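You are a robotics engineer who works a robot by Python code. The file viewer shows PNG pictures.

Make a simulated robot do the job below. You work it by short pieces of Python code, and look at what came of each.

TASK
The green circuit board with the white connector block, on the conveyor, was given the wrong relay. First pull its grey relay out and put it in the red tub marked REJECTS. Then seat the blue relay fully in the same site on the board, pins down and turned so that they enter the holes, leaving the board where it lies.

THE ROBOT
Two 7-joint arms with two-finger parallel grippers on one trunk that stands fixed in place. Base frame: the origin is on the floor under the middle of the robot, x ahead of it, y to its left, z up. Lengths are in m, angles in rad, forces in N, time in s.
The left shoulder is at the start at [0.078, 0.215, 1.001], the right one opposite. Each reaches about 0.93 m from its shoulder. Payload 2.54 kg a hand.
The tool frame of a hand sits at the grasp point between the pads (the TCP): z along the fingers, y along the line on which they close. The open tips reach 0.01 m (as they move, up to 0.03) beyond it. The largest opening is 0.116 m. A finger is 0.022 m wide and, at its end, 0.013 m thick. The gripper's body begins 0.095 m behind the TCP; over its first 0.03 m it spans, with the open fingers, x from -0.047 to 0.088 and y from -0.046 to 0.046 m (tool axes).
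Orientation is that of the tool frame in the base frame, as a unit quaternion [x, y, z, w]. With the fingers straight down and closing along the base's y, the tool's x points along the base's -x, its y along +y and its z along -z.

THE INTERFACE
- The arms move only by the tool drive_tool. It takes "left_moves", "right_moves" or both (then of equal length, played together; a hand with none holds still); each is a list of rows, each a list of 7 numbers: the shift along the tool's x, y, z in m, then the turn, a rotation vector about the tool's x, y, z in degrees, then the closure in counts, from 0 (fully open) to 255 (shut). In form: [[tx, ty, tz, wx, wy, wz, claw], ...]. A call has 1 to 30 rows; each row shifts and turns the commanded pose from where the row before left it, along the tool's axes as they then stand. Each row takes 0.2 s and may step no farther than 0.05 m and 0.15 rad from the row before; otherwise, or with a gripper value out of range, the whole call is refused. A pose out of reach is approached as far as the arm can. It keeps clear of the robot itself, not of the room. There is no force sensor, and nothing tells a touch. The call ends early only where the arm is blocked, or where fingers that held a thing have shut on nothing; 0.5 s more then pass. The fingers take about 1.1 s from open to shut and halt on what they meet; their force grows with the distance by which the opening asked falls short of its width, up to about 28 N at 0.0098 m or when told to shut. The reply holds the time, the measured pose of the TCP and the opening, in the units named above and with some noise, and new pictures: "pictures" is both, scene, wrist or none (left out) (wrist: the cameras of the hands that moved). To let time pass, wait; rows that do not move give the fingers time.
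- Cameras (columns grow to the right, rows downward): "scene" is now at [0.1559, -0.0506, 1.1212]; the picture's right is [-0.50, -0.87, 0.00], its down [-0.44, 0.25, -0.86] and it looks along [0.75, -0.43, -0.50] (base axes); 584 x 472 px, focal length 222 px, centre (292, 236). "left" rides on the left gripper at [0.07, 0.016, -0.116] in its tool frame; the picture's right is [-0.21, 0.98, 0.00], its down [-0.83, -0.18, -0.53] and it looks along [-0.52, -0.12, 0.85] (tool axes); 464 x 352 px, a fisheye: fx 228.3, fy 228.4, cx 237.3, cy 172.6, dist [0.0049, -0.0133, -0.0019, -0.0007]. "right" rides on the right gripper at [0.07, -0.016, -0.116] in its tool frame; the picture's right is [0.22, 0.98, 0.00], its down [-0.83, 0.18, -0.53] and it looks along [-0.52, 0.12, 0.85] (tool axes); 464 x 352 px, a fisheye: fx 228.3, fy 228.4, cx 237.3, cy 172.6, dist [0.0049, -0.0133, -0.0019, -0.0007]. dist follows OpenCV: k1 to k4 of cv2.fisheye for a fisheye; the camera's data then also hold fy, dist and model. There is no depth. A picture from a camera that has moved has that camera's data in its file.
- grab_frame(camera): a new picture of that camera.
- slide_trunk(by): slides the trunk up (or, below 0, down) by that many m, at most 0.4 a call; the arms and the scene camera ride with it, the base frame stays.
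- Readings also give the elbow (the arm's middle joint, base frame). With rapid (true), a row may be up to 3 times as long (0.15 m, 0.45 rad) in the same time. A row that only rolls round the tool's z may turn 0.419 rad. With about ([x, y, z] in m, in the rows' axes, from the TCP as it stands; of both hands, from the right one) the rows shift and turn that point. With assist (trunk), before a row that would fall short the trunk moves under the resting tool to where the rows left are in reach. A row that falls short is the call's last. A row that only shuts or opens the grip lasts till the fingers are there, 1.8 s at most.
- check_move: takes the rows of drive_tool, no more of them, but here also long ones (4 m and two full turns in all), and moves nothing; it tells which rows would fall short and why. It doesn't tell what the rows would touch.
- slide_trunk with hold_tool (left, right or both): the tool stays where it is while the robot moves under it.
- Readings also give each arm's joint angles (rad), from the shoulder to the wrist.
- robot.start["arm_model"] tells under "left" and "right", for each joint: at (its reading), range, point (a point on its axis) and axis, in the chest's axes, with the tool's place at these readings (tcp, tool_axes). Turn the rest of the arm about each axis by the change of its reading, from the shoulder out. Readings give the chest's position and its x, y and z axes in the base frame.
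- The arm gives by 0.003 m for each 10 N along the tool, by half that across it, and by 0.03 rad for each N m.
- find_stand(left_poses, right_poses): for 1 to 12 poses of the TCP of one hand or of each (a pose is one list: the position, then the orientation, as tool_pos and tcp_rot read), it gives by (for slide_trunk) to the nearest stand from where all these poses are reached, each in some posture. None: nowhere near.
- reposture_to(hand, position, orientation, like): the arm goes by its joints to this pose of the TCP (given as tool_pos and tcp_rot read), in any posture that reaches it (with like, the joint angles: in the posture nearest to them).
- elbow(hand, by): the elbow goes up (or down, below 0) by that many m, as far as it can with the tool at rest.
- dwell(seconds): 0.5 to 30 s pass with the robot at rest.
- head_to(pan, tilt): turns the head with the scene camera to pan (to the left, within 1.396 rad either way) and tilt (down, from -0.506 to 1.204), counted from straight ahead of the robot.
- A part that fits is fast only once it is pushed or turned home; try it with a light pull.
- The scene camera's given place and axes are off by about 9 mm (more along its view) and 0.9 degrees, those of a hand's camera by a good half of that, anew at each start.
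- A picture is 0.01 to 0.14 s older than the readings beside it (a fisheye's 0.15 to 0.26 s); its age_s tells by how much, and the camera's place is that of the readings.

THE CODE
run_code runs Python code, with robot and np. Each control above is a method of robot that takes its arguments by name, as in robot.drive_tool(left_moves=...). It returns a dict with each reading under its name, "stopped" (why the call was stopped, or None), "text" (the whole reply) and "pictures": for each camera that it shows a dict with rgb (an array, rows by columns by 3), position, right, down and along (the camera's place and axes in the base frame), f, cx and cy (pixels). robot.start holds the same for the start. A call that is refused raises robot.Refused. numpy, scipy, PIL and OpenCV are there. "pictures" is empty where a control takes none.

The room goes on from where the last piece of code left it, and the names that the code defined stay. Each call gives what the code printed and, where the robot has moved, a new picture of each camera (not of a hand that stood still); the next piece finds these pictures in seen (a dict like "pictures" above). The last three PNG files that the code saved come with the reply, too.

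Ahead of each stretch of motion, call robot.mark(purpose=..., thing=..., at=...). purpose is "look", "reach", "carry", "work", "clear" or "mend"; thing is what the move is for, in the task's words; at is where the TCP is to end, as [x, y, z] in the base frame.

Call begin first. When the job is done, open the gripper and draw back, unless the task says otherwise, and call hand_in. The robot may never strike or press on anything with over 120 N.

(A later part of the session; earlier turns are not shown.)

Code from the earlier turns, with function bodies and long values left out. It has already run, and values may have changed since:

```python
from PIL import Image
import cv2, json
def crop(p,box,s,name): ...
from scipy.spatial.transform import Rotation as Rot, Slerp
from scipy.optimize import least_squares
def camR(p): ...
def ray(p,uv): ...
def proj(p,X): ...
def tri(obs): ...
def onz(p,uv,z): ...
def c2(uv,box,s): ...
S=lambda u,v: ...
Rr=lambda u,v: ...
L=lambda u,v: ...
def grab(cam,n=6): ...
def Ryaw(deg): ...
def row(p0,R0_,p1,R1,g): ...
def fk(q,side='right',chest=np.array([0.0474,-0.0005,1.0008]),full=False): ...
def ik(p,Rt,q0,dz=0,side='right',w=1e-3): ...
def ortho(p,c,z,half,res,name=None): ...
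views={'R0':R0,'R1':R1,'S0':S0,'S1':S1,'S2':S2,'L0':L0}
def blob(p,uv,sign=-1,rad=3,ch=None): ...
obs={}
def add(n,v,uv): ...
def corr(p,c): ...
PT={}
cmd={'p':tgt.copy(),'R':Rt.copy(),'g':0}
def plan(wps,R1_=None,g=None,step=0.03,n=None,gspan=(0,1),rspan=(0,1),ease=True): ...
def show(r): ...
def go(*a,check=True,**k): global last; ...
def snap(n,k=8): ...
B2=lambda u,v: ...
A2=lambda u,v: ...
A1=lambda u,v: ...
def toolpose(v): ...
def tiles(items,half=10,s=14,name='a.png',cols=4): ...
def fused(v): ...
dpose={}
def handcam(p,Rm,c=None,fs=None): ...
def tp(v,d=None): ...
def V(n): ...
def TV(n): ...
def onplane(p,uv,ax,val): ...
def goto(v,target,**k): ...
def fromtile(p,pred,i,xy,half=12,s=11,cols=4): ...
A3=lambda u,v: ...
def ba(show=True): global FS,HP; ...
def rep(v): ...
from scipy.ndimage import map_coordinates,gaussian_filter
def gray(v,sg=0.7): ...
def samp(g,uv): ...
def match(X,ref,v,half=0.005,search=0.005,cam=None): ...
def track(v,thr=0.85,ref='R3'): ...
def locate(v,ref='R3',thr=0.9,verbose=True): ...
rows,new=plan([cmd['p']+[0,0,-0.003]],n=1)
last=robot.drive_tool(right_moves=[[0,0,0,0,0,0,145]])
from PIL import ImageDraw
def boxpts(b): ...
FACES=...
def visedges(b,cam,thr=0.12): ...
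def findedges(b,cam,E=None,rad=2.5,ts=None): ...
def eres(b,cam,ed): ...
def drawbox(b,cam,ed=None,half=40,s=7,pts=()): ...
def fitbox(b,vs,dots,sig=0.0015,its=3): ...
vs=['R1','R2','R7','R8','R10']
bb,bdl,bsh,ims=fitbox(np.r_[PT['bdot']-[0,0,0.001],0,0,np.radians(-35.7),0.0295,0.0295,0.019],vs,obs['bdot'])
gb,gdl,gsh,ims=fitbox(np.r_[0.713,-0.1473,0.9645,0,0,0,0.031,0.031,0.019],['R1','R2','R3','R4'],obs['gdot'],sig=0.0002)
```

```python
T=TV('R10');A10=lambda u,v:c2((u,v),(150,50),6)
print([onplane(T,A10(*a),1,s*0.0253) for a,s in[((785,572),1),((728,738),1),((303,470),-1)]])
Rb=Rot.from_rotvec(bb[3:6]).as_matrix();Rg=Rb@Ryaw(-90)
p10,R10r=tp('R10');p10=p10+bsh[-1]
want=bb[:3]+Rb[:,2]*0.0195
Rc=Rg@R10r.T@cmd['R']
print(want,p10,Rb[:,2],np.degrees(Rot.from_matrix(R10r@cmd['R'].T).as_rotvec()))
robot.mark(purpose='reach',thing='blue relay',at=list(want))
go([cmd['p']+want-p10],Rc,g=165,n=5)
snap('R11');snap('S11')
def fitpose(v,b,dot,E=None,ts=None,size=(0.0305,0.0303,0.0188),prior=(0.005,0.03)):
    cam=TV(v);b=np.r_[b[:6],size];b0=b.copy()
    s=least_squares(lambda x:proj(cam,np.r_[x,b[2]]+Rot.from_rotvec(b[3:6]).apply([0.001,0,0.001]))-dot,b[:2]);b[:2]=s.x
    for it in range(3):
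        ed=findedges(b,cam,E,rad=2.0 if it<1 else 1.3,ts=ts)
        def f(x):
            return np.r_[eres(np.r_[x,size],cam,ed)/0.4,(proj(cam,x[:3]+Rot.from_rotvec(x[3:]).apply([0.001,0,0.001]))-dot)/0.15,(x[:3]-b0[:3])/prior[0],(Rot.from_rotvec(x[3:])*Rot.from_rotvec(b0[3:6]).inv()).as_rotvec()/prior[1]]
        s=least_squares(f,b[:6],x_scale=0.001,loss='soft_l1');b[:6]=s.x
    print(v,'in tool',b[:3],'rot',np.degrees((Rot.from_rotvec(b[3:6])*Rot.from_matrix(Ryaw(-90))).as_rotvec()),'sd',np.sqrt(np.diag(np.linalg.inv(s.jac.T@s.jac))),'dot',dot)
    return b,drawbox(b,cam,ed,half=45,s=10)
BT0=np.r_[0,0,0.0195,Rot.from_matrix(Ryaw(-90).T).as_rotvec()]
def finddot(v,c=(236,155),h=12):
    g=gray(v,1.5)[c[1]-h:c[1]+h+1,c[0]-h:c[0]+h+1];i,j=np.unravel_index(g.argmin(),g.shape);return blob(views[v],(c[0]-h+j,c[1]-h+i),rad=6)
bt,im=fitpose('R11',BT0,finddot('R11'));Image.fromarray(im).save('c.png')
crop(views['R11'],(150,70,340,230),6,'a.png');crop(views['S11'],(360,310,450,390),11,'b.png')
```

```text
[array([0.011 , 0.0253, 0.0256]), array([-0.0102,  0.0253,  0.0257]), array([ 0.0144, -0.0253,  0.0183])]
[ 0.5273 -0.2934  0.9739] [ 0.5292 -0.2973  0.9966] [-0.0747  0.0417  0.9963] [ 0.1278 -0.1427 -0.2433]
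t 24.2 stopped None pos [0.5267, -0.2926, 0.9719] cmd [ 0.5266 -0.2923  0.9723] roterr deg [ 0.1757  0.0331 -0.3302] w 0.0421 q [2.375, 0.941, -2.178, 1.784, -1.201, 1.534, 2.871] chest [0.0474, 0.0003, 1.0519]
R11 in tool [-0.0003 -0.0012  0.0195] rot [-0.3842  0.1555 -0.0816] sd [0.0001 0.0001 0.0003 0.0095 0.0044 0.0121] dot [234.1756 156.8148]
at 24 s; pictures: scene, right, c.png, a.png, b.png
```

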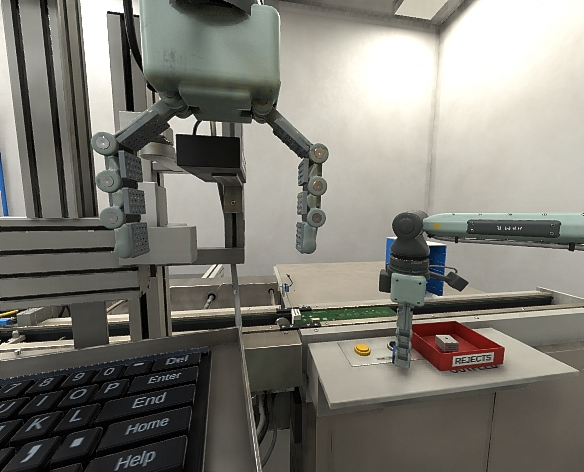

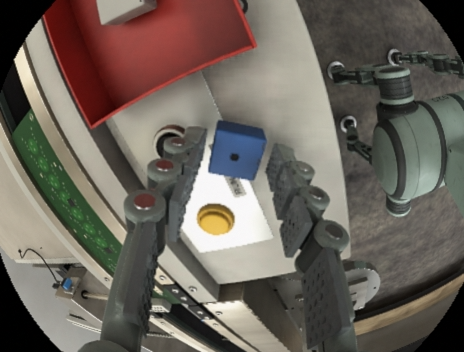

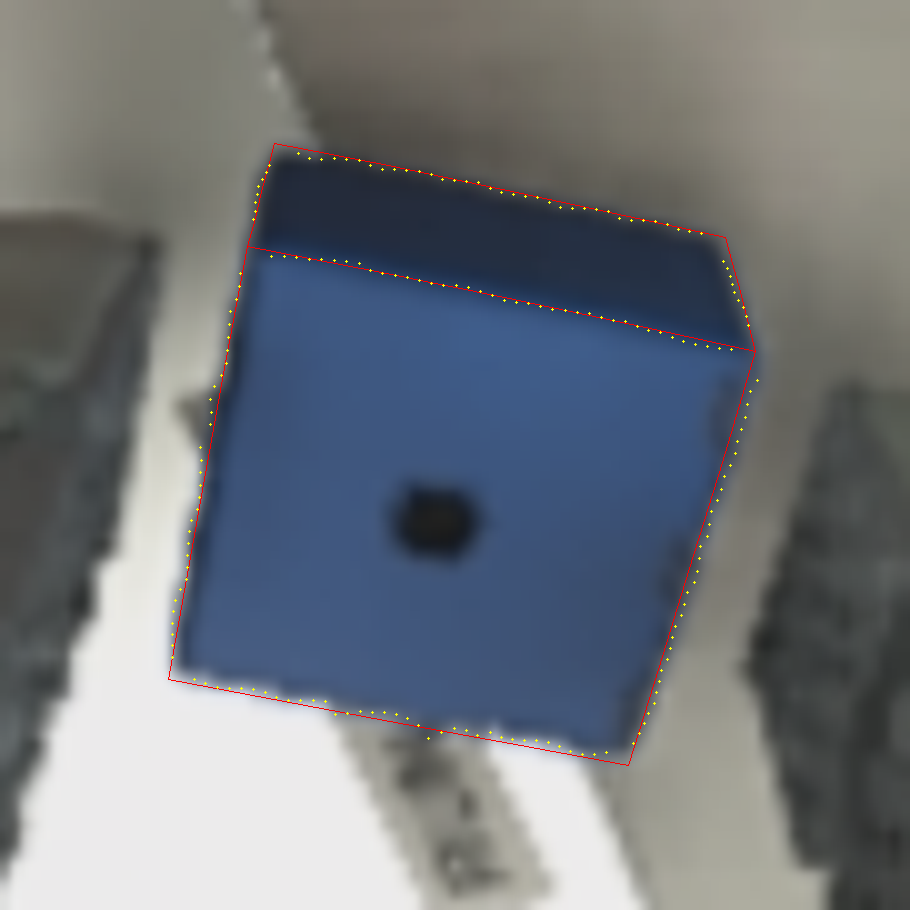

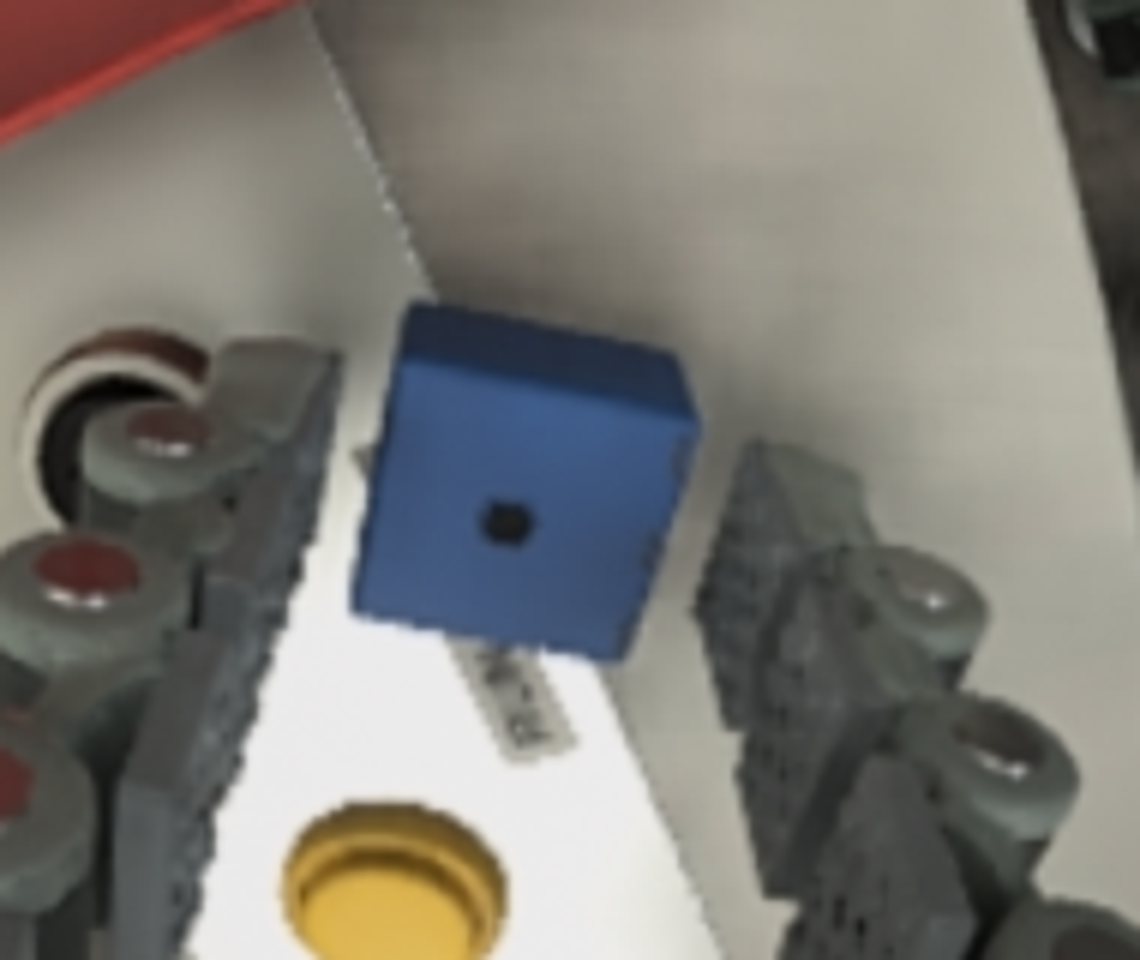

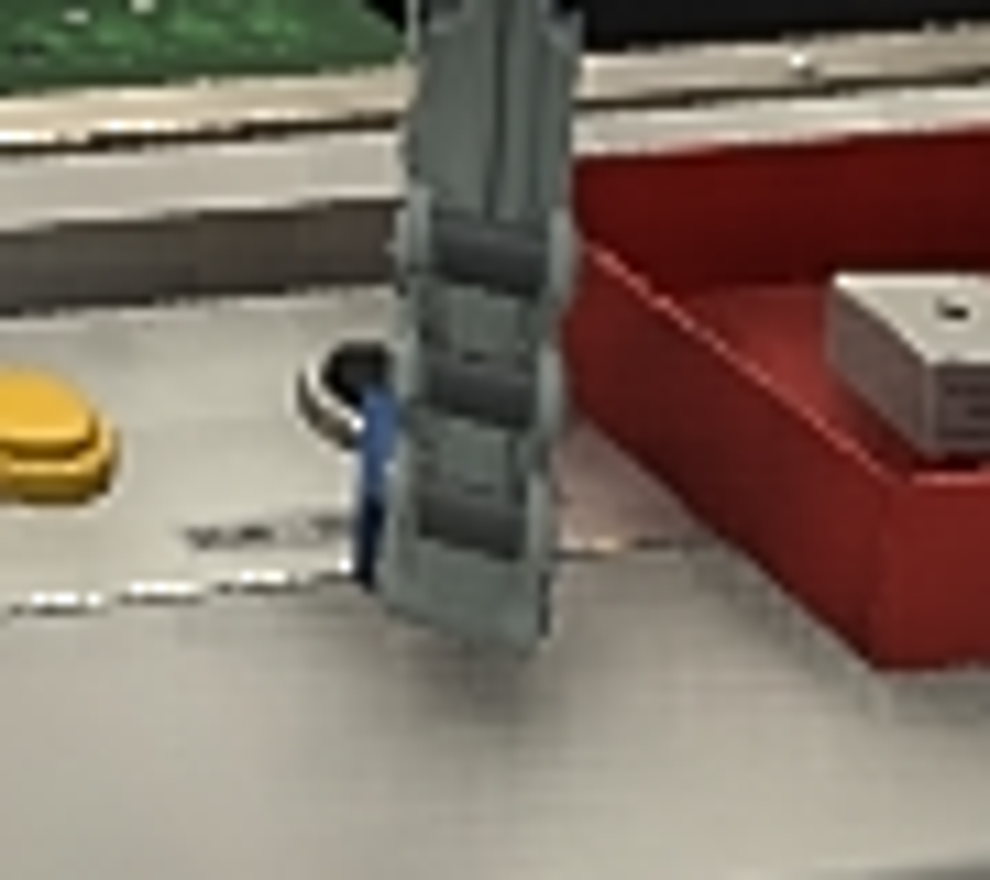

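```python
rows,new=plan([cmd['p']+cmd['R']@[0,-0.001,0.0004]],g=180,n=1)
rows.append([0,0,0,0,0,0,255]);new['g']=255
last=robot.drive_tool(right_moves=rows);cmd.update(new);show(last)
snap('R12');print(finddot('R12'))
assert 0.026<last['right_grip_width']<0.034
robot.mark(purpose='carry',thing='blue relay',at=[0.7128,-0.1465,0.984])
p=cmd['p']
go([p+[0,0.001,0.02],[0.56,-0.262,1.02],[0.605,-0.222,1.03]],Ryaw(-105),step=0.025,rspan=(0.15,1))
snap('R13');snap('S13',16);snap('L1',16)
print(finddot('R13'))
crop(views['R13'],(60,60,340,230),4.5,'a.png');crop(views['S13'],(325,285,385,335),16,'b.png')
u=proj(V('L1'),cmd['p']-[0,0,0.03]).astype(int);print(u);crop(views['L1'],(u[0]-30,u[1]-25,u[0]+30,u[1]+25),16,'c.png')
```

```text
t 25.3 stopped None pos [0.528, -0.2931, 0.9726] cmd [ 0.5274 -0.2928  0.972 ] roterr deg [0.1063 0.1418 0.0763] w 0.0313 q [2.372, 0.941, -2.176, 1.778, -1.201, 1.534, 2.862] chest [0.0474, 0.0003, 1.0519]
[235.9126 158.4751]
t 27.1 stopped None pos [0.6061, -0.2213, 1.0316] cmd [ 0.605 -0.222  1.03 ] roterr deg [-0.0212 -0.1607  0.0463] w 0.0313 q [2.238, 0.602, -2.046, 1.314, -1.038, 1.651, 2.436] chest [0.0474, 0.0003, 1.0521]
[235.7167 158.5663]
[165 240]
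at 27 s; pictures: scene, right, a.png, b.png, c.png
```

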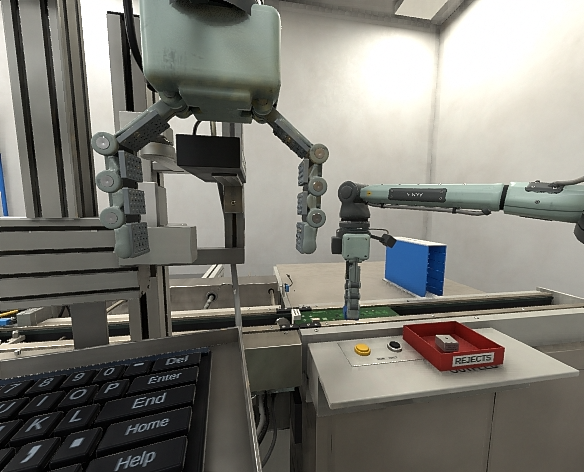

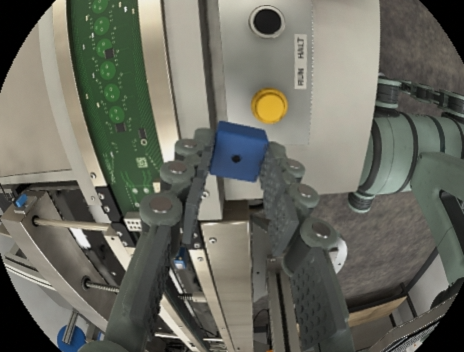

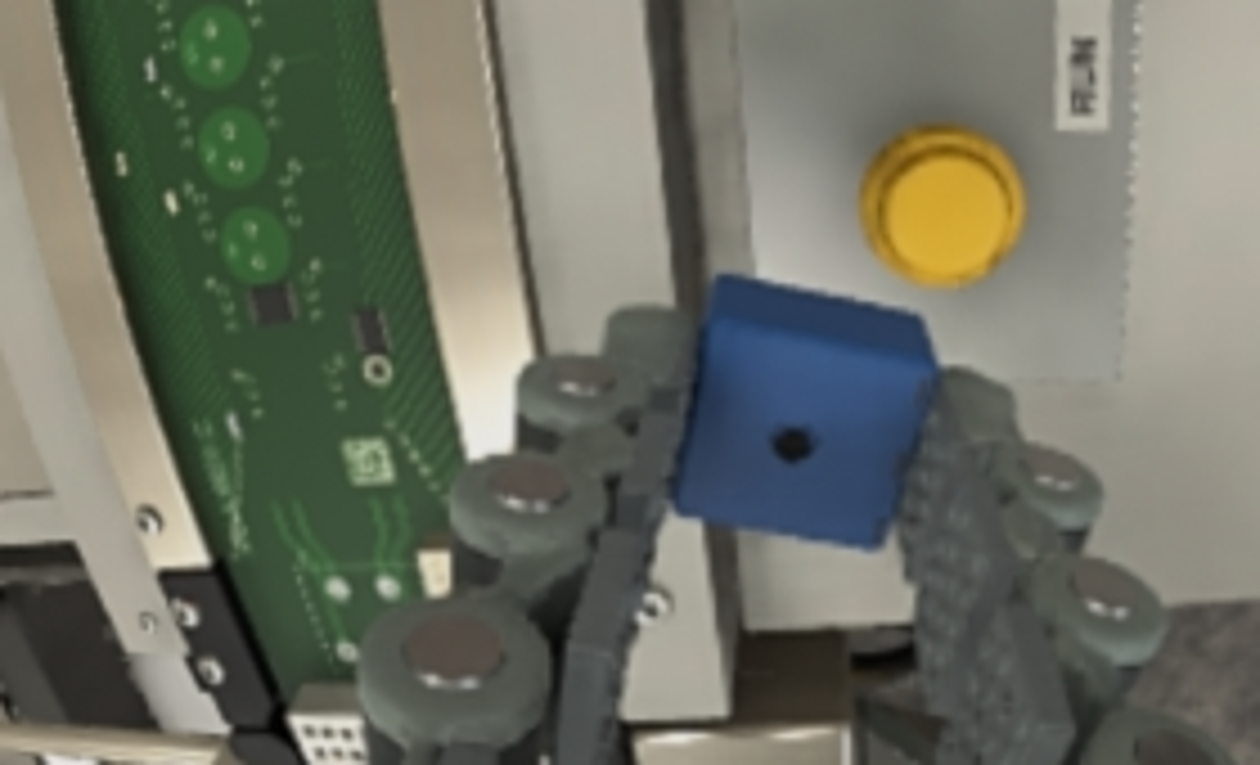

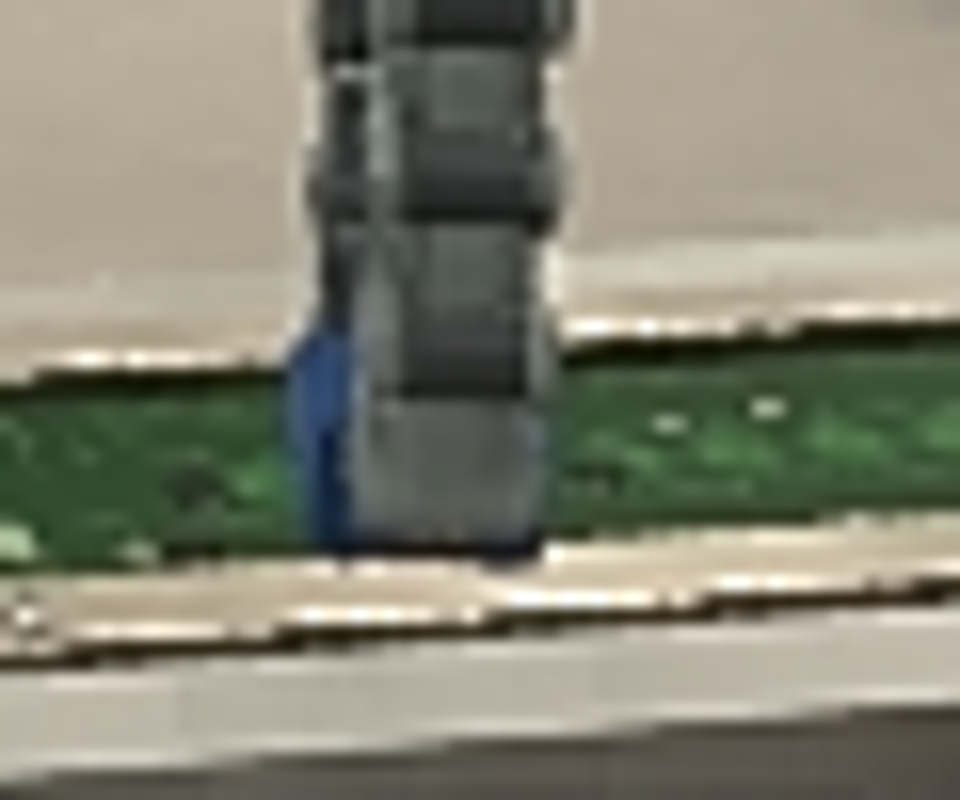

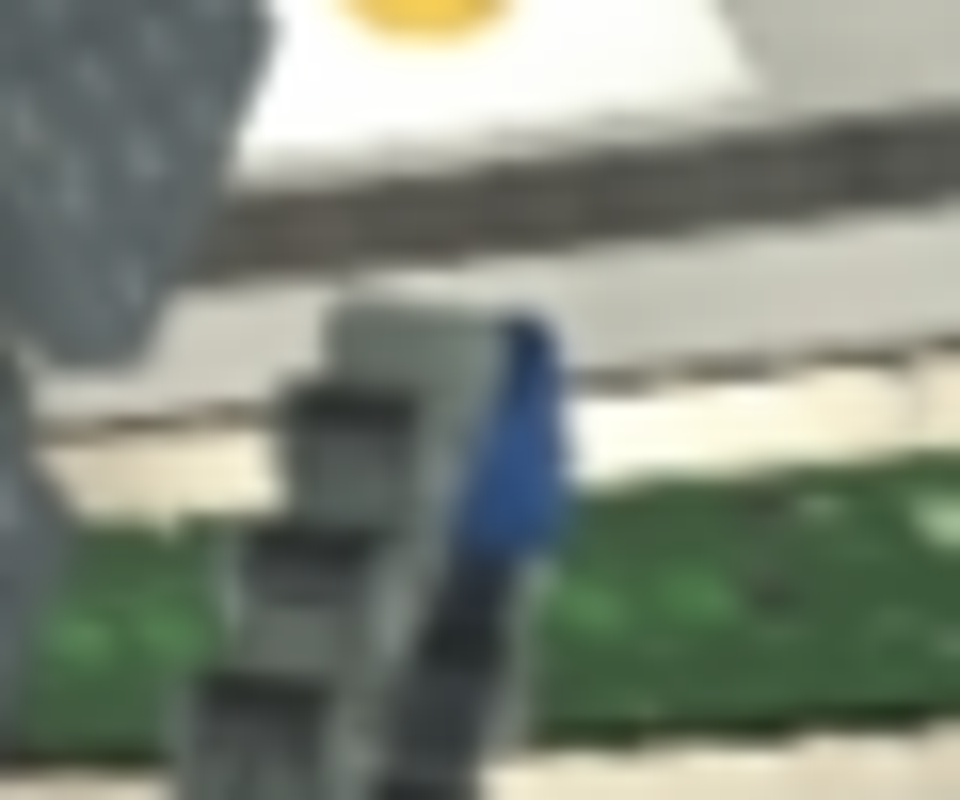

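```python
def toolortho(v,z=0.018,half=0.024,res=0.00008):
    n=int(2*half/res);a=(np.arange(n)-(n-1)/2)*res
    X=np.stack(np.broadcast_arrays(0.002-a[:,None],a[None,:],z),-1);p=TV(v);uv=proj(p,X).astype(np.float32)
    return cv2.remap(np.asarray(p['rgb'],np.float32),uv[...,0],uv[...,1],cv2.INTER_LANCZOS4),a
ims=[]
for v in('R5','R7','R12','R13'):
    im,a=toolortho(v);y=im@[0.299,0.587,0.114];y=y/np.median(y[250:400,200:400])*150
    ims.append(np.clip(y,0,255).astype(np.uint8))
Image.fromarray(np.vstack([np.hstack(ims[:2]),np.hstack(ims[2:])])).save('a.png')
W=Image.new('RGB',(1200,900),'white');d=ImageDraw.Draw(W)
for v,c in zip(('R5','R7','R8','R11','R12','R13'),('black','gray','red','green','cyan','blue')):
    im,a=toolortho(v);y=im@[0.299,0.587,0.114]
    out=[]
    for lo,hi in((-0.012,-0.005),(-0.0035,0.0035),(0.005,0.012)):
        pr=y[:,(a>lo)&(a<hi)].mean(1);x=0.002-a;g=np.abs(np.gradient(gaussian_filter(pr,3)))
        e=[]
        for l,h in((0.019,0.023),(0.0135,0.017),(-0.0175,-0.0135)):
            m=(x>l)&(x<h);e.append(x[m][g[m].argmax()]*1e3)
        out.append(np.round(e,2))
        if lo<-0.01: d.line([(2*i,900-4*k) for i,k in enumerate(pr)],fill=c)
    print(v,*out,'dot',onplane(TV(v),finddot(v),2,0.018)*1e3)
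W.save('b.png')
```

```text
R5 [ 22.36  16.44 -15.96] [ 22.44  16.28 -15.88] [ 22.36  16.44 -14.2 ] dot [ 0.3959 -0.973  18.    ]
R7 [ 22.36  16.52 -14.04] [ 22.36  16.44 -14.68] [ 22.36  16.6  -14.2 ] dot [ 0.3568 -1.0431 18.    ]
R8 [ 22.44  16.36 -14.36] [ 22.44  16.36 -14.52] [ 22.44  16.36 -14.28] dot [ 0.281  -1.0429 18.    ]
R11 [ 21.8   15.48 -14.12] [ 21.8   15.4  -14.04] [ 21.8   15.16 -14.04] dot [ 0.1802 -2.1539 18.    ]
R12 [ 21.48  15.08 -15.  ] [ 21.48  14.84 -15.32] [ 21.4   14.84 -15.08] dot [-0.7126 -0.8823 18.    ]
R13 [ 21.4   15.08 -15.4 ] [ 21.4   14.76 -15.24] [ 21.32  14.44 -15.24] dot [-0.7999 -0.9852 18.    ]
at 27 s; pictures: a.png, b.png
```

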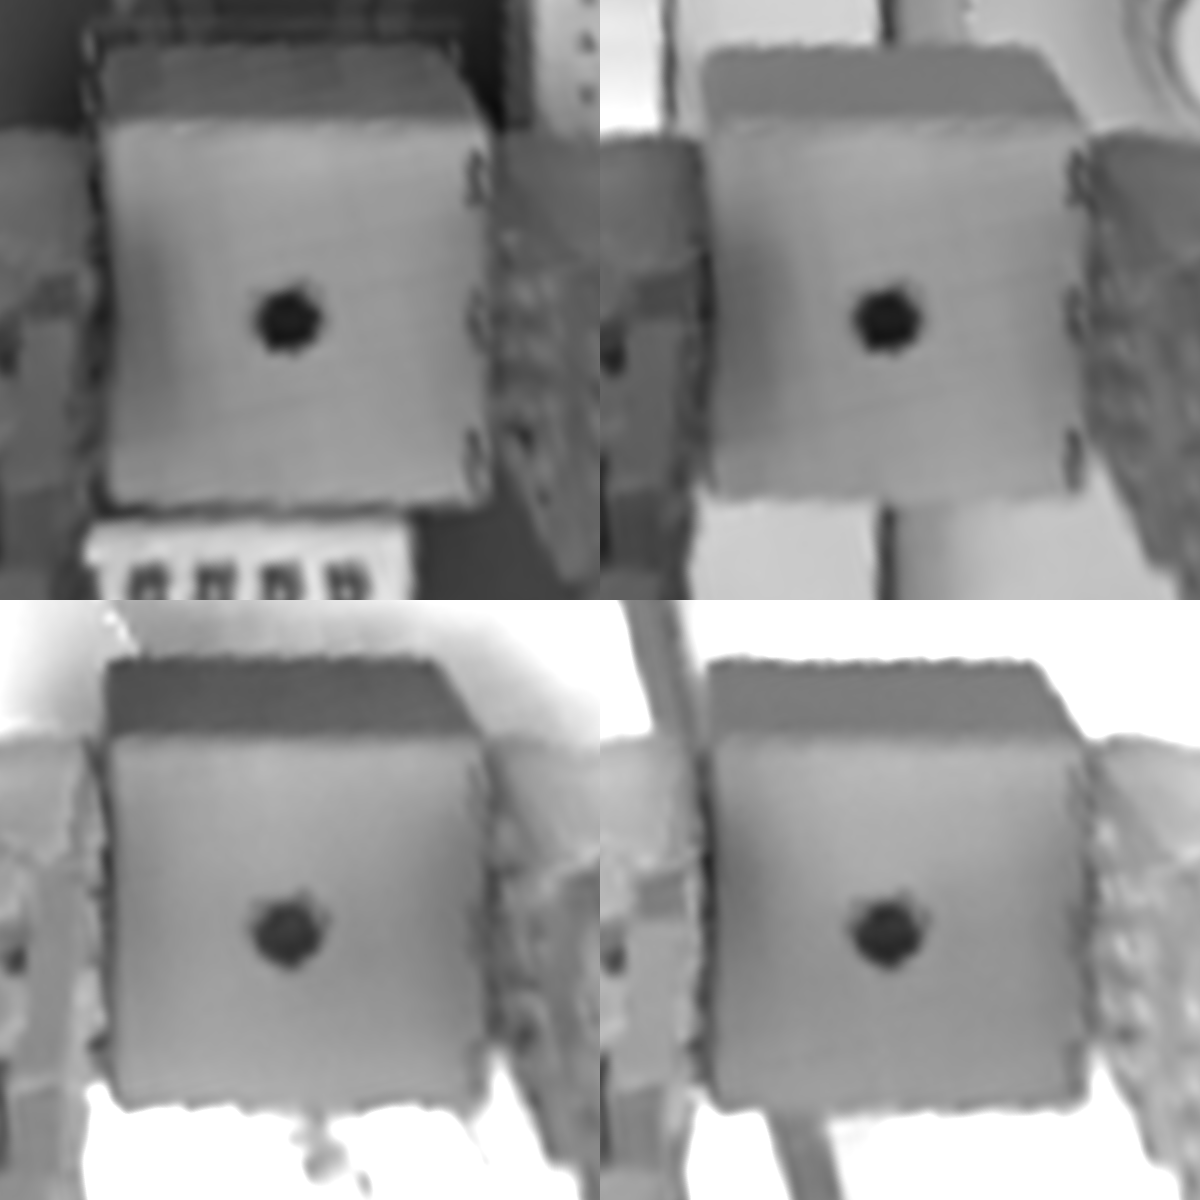

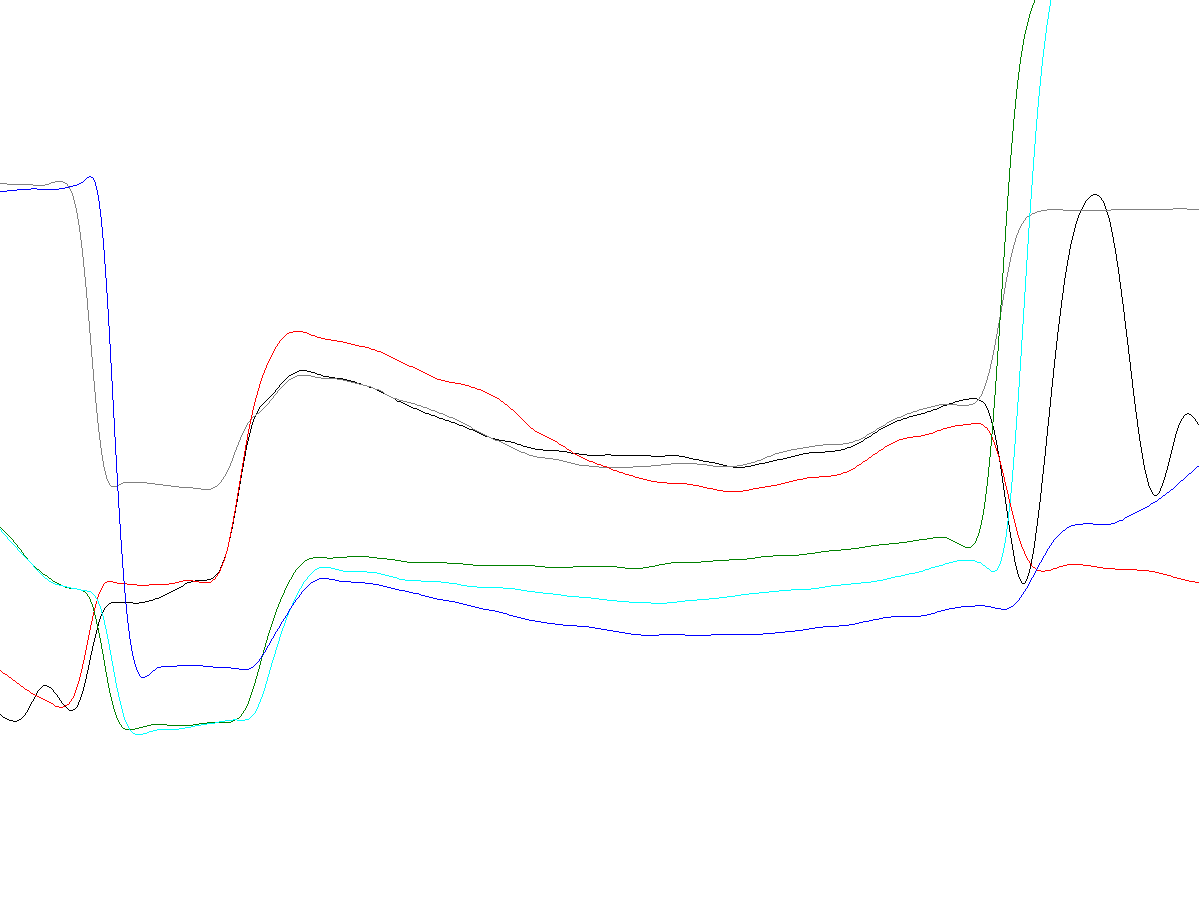

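```python
locate('R5')
p5,R5r=tp('R5')
ZB=PT['qr'][2]
PG=np.array([0.0008,0,0.040])          # pin centre of the grey relay in the tool
PB=PG+[-0.00095,0.00005,0]             # the same for the blue one
SITE=p5+R5r@PG
RT=R5r@Rot.from_rotvec([0,np.radians(-0.8),0]).as_matrix()
print('site',SITE,'target rot',np.degrees(Rot.from_matrix(RT@Ryaw(-90).T).as_rotvec()))
BL=[PT[n] for n in['qr','ring','b0','b1','b2','b3','b5','b6']]+[onz(V('R5'),A3(*a),z) for a,z in[((470,135),ZB),((480,225),ZB),((722,190),ZB),((690,260),ZB),((815,345),0.9537)]]+[onz(V('R5'),(266,18),ZB+0.001),onz(V('R5'),(245,16),ZB),onz(V('R5'),(277,48),ZB)]
SL=[PT[n] for n in['s1','s4','s5','f1','f2','f3','f4']]
BO=np.zeros(4)
def loc2(v,ref='R5',bprior=(0.002,0.002,0.0005,0.01)):
    d=np.zeros(10);d[6:]=BO;dpose[v]=d[:6]
    def mv(X,b): return (X-SITE)@Rot.from_rotvec([0,0,b[3]]).as_matrix().T+SITE+b[:3]
    for it in range(2):
        O=[]
        for k,X in enumerate(BL+SL+[PT['yel']]):
            uv,c=match(X,ref,v,half=0.005 if k<len(BL+SL) else 0.012,search=0.006 if it==0 else 0.002)
            if c>0.9 and 8<uv[0]<456 and 8<uv[1]<344: O.append((k<len(BL),*X,*uv))
        O=np.array(O);isb=O[:,:1]>0
        f=lambda d:np.r_[((proj(handcam(*tp(v,d[:6])),np.where(isb,mv(O[:,1:4],d[6:]),O[:,1:4]))-O[:,4:])/0.1).ravel(),d[:6]/np.array([0.002]*3+[0.003]*3),(d[6:]-BO)/np.array(bprior)]
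        s=least_squares(f,d,x_scale=0.001,loss='soft_l1');d=s.x;dpose[v]=d[:6]
    p,Rm=tp(v);err=p+Rm@PB-SITE-d[6:9]
    print(v,'n',isb.sum(),(~isb).sum(),'rms %.3f'%(np.sqrt(np.mean(s.fun[:-10]**2))*0.1),'board shift mm',d[6:9]*1e3,'yaw %.2f'%np.degrees(d[9]),'\n  vis',p,'pin err mm',err*1e3,'rot err',np.degrees(Rot.from_matrix(Rm@RT.T).as_rotvec()-[0,0,d[9]]))
    return err,d
for v in('R3','R4','R6'): loc2(v)
want=SITE-RT@PB
robot.mark(purpose='carry',thing='blue relay',at=list(want))
c=want-[0.0015,-0.0015,0]
Rc=Rot.from_rotvec(np.radians([0.2,0.05,-0.08])).as_matrix()@RT
go([[0.675,-0.17,1.036],[c[0],c[1],1.026],[c[0],c[1],1.004]],Rc,step=0.022,rspan=(0,0.75))
snap('R14');snap('S14');err,d=loc2('R14');print(finddot('R14'))
crop(views['R14'],(150,50,340,210),6,'a.png');crop(views['S14'],(270,280,340,340),14,'b.png')
```

```text
n 14 rms 0.08734647557544022 sd [0.0001 0.0001 0.0001 0.0031 0.002  0.0007]
R5 fk [ 0.7124 -0.1467  0.9832] read [ 0.7125 -0.1449  0.9833] cam [ 0.7124 -0.1454  0.9841] vis [ 0.7126 -0.1461  0.9819] vis rot [-0.3812  0.1763  0.0667]
site [ 0.7125 -0.1472  0.9419] target rot [0.4188 0.1768 0.0655]
R3 n 15 7 rms 0.072 board shift mm [ 0.0375 -0.0008  0.0856] yaw -0.06 
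  vis [ 0.718  -0.1486  0.9869] pin err mm [ 5.5351 -1.401   4.8581] rot err [-0.5856 -0.2673  0.0486]
R4 n 16 8 rms 0.059 board shift mm [-0.0097  0.0854 -0.0993] yaw -0.03 
  vis [ 0.7111 -0.147   0.982 ] pin err mm [-1.4327  0.1686  0.1484] rot err [-0.5445 -0.1624  0.0354]
R6 n 16 8 rms 0.114 board shift mm [0.6125 0.0727 0.0906] yaw -0.14 
  vis [ 0.713  -0.1449  0.9946] pin err mm [-0.1374  2.2515 12.558 ] rot err [-0.6138 -0.1296  0.1548]
t 29.6 stopped None pos [0.7121, -0.1467, 1.0044] cmd [ 0.7111 -0.1461  1.004 ] roterr deg [ 0.1101 -0.1446 -0.1487] w 0.0313 q [1.991, 0.206, -1.981, 0.672, -1.061, 1.702, 1.991] chest [0.0474, 0.0003, 1.0521]
R14 n 14 8 rms 0.096 board shift mm [0.5755 0.1148 0.1408] yaw -0.12 
  vis [ 0.7111 -0.1465  1.0045] pin err mm [-2.0012  1.2472 22.4596] rot err [ 0.2383 -0.1688 -0.2121]
[235.7338 158.4203]
at 30 s; pictures: scene, right, a.png, b.png
```

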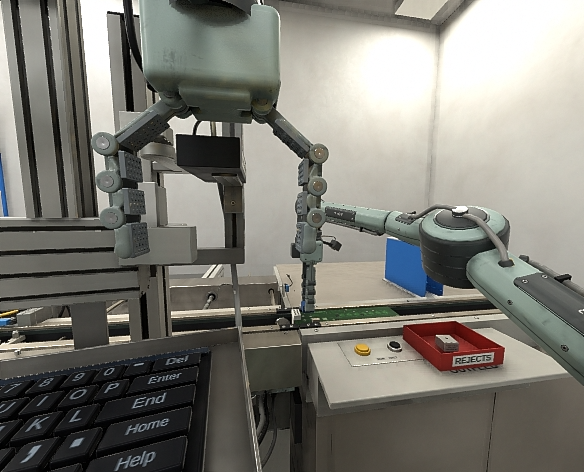

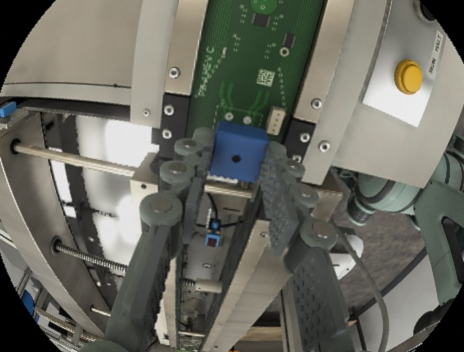

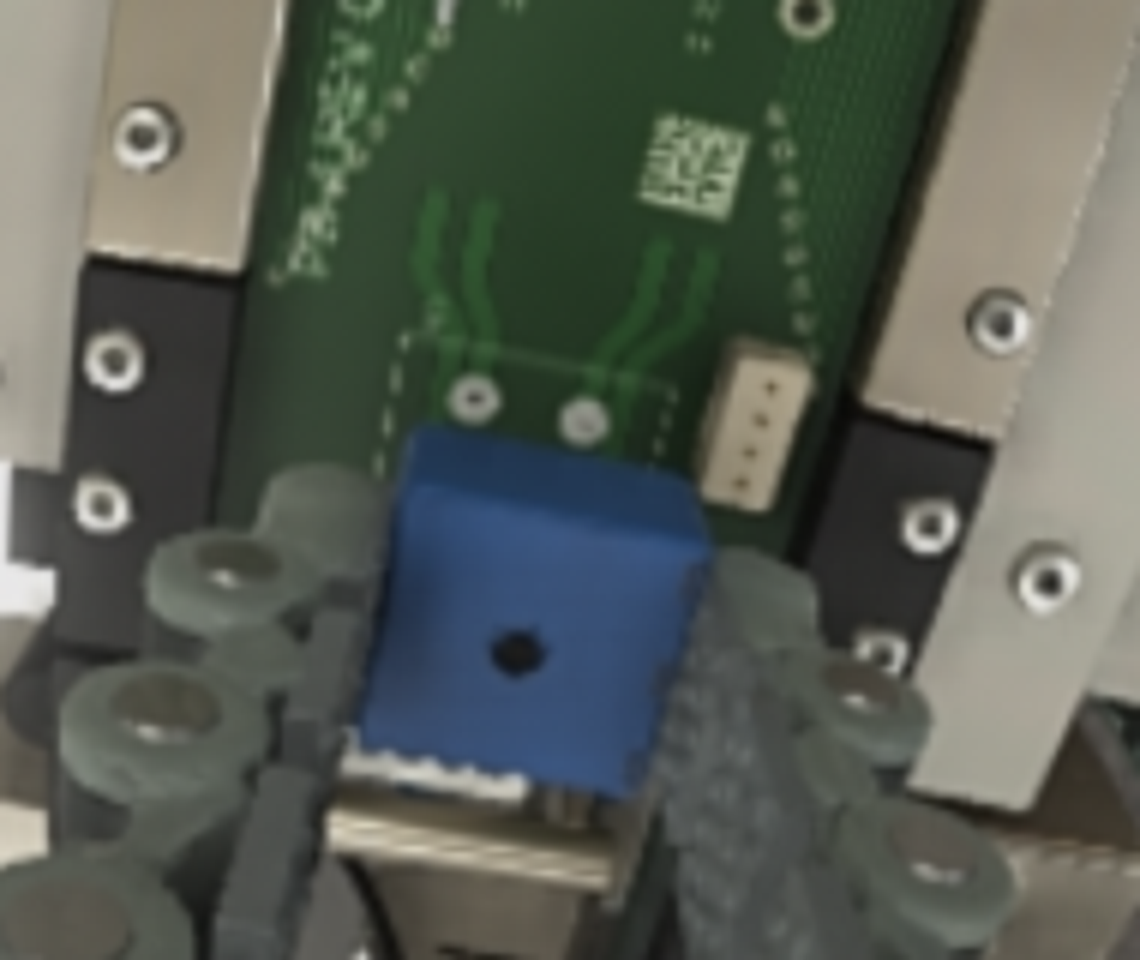

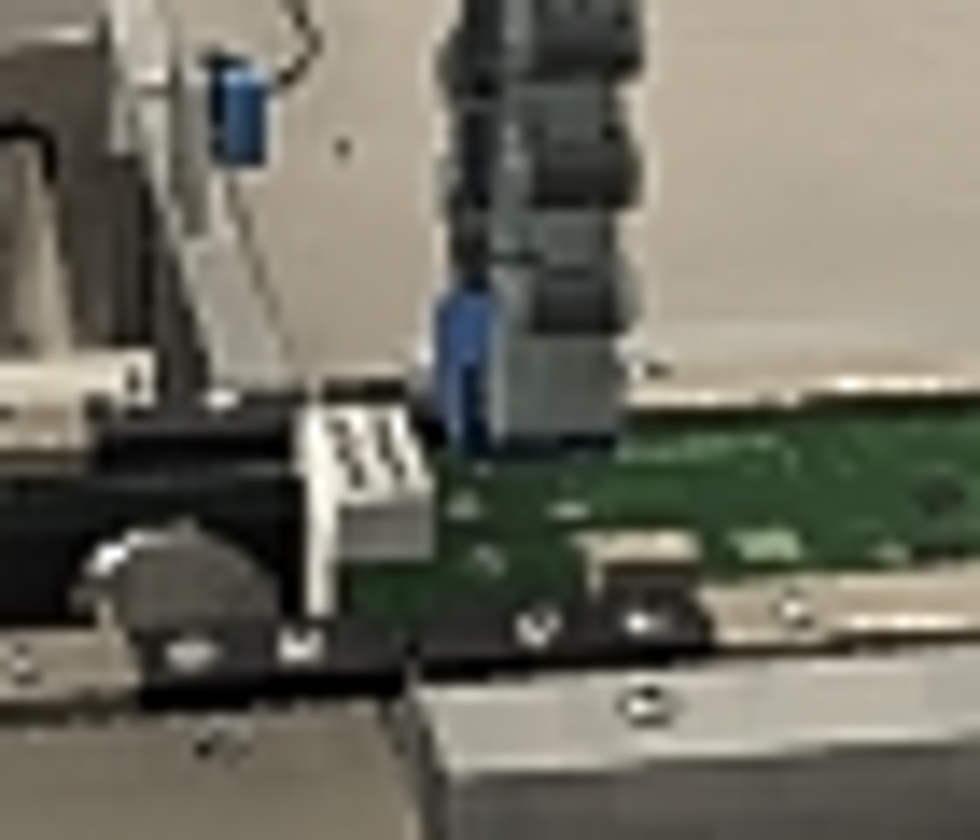

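```python
BO=d[6:].copy()
H=[onz(V('R14'),A10(*a),ZB) for a in[(474,398),(584,421)]];print(H,np.mean(H,0),SITE+BO[:3])
go([cmd['p']+[0.0018,-0.0012,-0.013]],Rot.from_rotvec(np.radians([-0.15,0.1,0.2])).as_matrix()@cmd['R'],n=5)
snap('R15');err,d=loc2('R15',bprior=(0.0005,0.0005,0.0003,0.003));print(finddot('R15'))
crop(views['R15'],(150,50,340,210),6,'a.png')
```

```text
[array([ 0.7204, -0.1574,  0.945 ]), array([ 0.7064, -0.1573,  0.945 ])] [ 0.7134 -0.1573  0.945 ] [ 0.713  -0.1471  0.9421]
t 30.8 stopped None pos [0.7134, -0.1484, 0.9923] cmd [ 0.7129 -0.1473  0.991 ] roterr deg [ 0.1807 -0.3277  0.1376] w 0.0313 q [1.976, 0.216, -1.983, 0.695, -1.068, 1.677, 1.99] chest [0.0475, 0.0004, 1.052]
R15 n 15 8 rms 0.080 board shift mm [ 0.5561  0.022  -0.0072] yaw -0.14 
  vis [ 0.713  -0.1482  0.9915] pin err mm [ 0.023  -0.5166  9.5885] rot err [ 0.1577 -0.2592  0.2506]
[235.7306 158.3921]
at 31 s; pictures: scene, right, a.png
```

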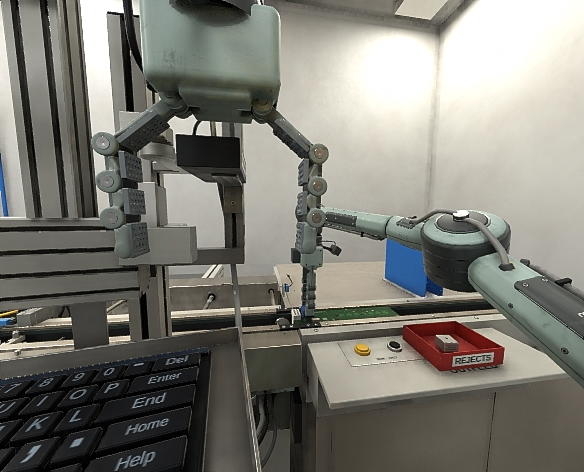

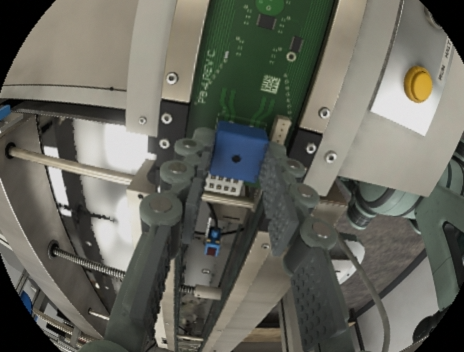

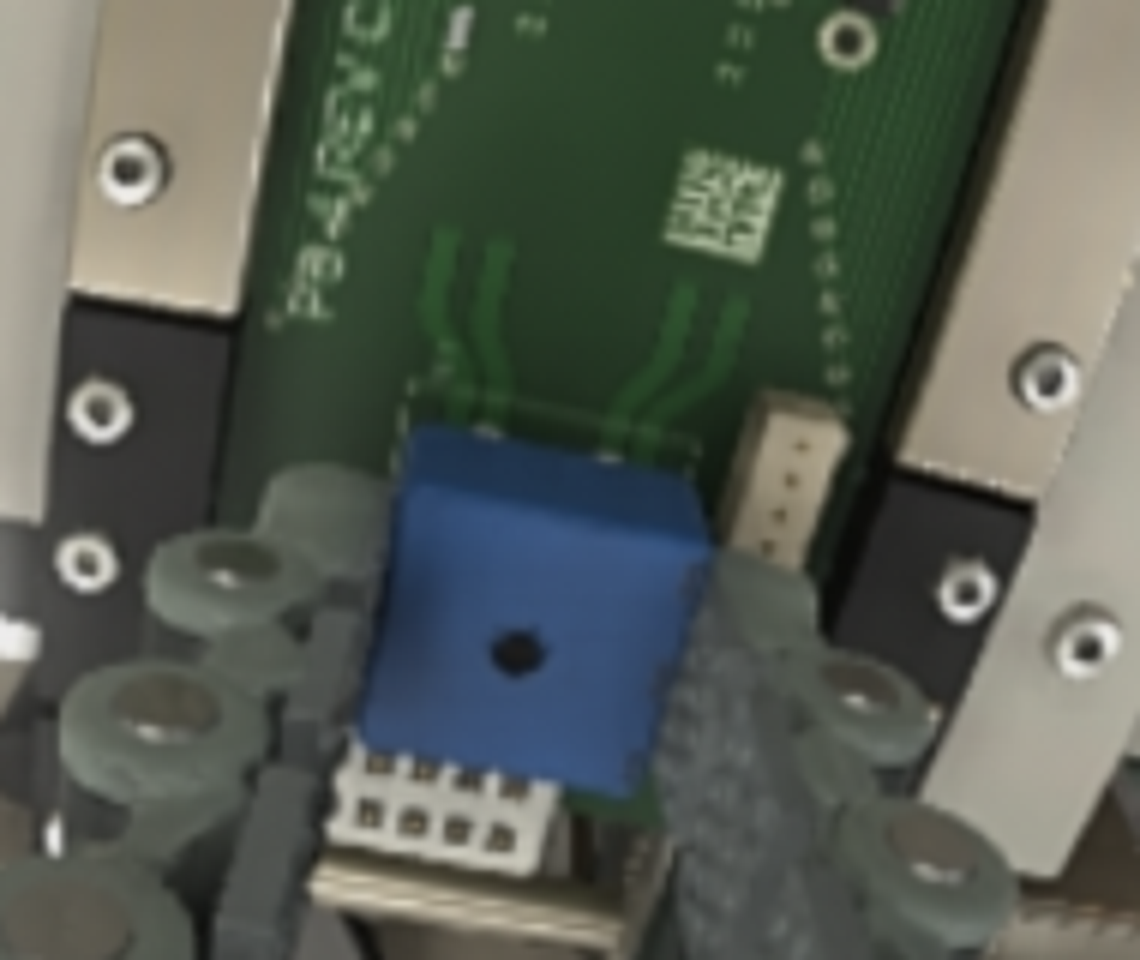

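```python
robot.mark(purpose='work',thing='blue relay',at=list(want+BO[:3]))
go([cmd['p']+[0.0001,0.0005,-0.0042]],n=3)
snap('R16');err,d=loc2('R16',bprior=(0.0005,0.0005,0.0003,0.003));print(finddot('R16'))
crop(views['R16'],(150,50,340,210),6,'a.png')
```

```text
t 31.9 stopped None pos [0.7138, -0.1463, 0.9868] cmd [ 0.713  -0.1468  0.9868] roterr deg [ 0.1807 -0.3277  0.1376] w 0.0313 q [1.97, 0.218, -1.983, 0.7, -1.068, 1.67, 1.993] chest [0.0472, 0.0004, 1.0521]
R16 n 16 8 rms 0.063 board shift mm [ 0.5946  0.0318 -0.0458] yaw -0.15 
  vis [ 0.7135 -0.1471  0.9858] pin err mm [0.4434 0.5579 3.8821] rot err [ 0.0904 -0.3034  0.2812]
[235.7042 158.3663]
at 32 s; pictures: scene, right, a.png
```

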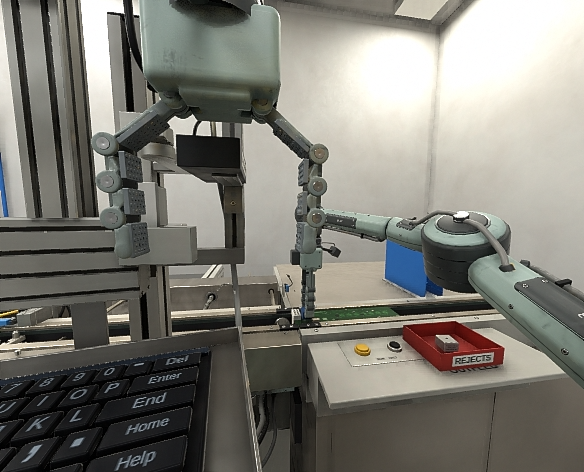

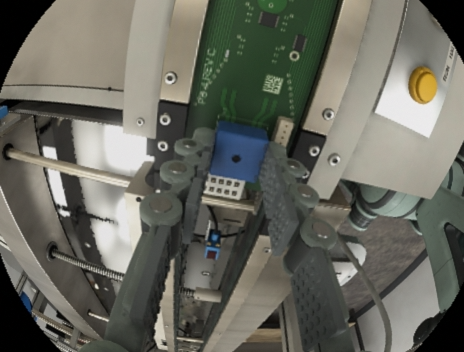

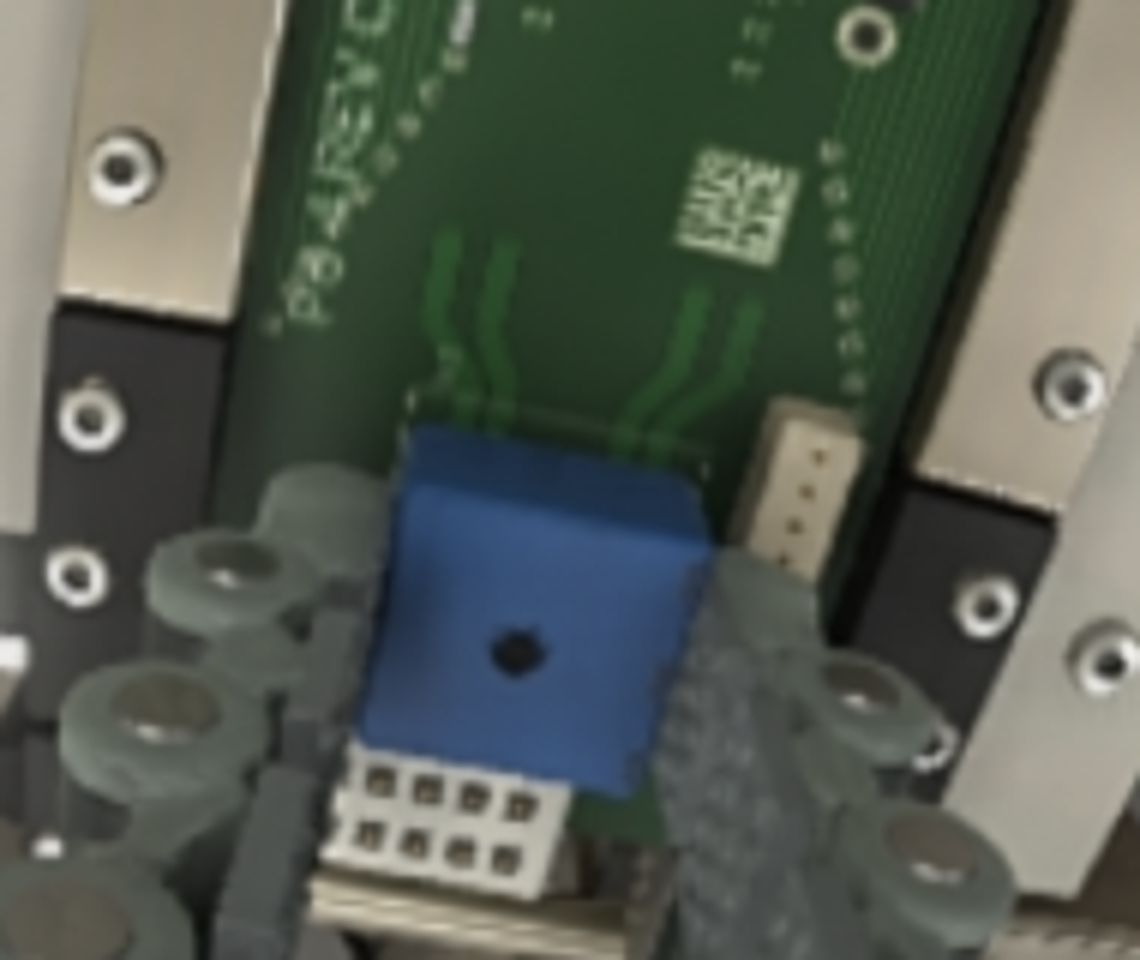

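```python
p=cmd['p']
go([p+[-0.0003,-0.00035,-0.0004],p+[-0.0003,-0.00035,-0.0035]],n=4)
snap('R17');err,d=loc2('R17',bprior=(0.0005,0.0005,0.0003,0.003));print(finddot('R17'))
crop(views['R17'],(150,50,340,210),6,'a.png')
```

```text
t 32.8 stopped None pos [0.7128, -0.1471, 0.9874] cmd [ 0.7127 -0.1472  0.9833] roterr deg [ 0.1807 -0.3277  0.1376] w 0.0313 q [1.97, 0.223, -1.983, 0.709, -1.07, 1.665, 1.995] chest [0.0481, -0.0007, 1.0519]
R17 n 16 8 rms 0.063 board shift mm [0.4723 0.0286 0.0577] yaw -0.12 
  vis [ 0.7123 -0.1472  0.9858] pin err mm [-0.3723  0.521   3.8053] rot err [ 0.2203 -0.5788  0.3251]
[235.6238 158.355 ]
at 33 s; pictures: scene, a.png
```

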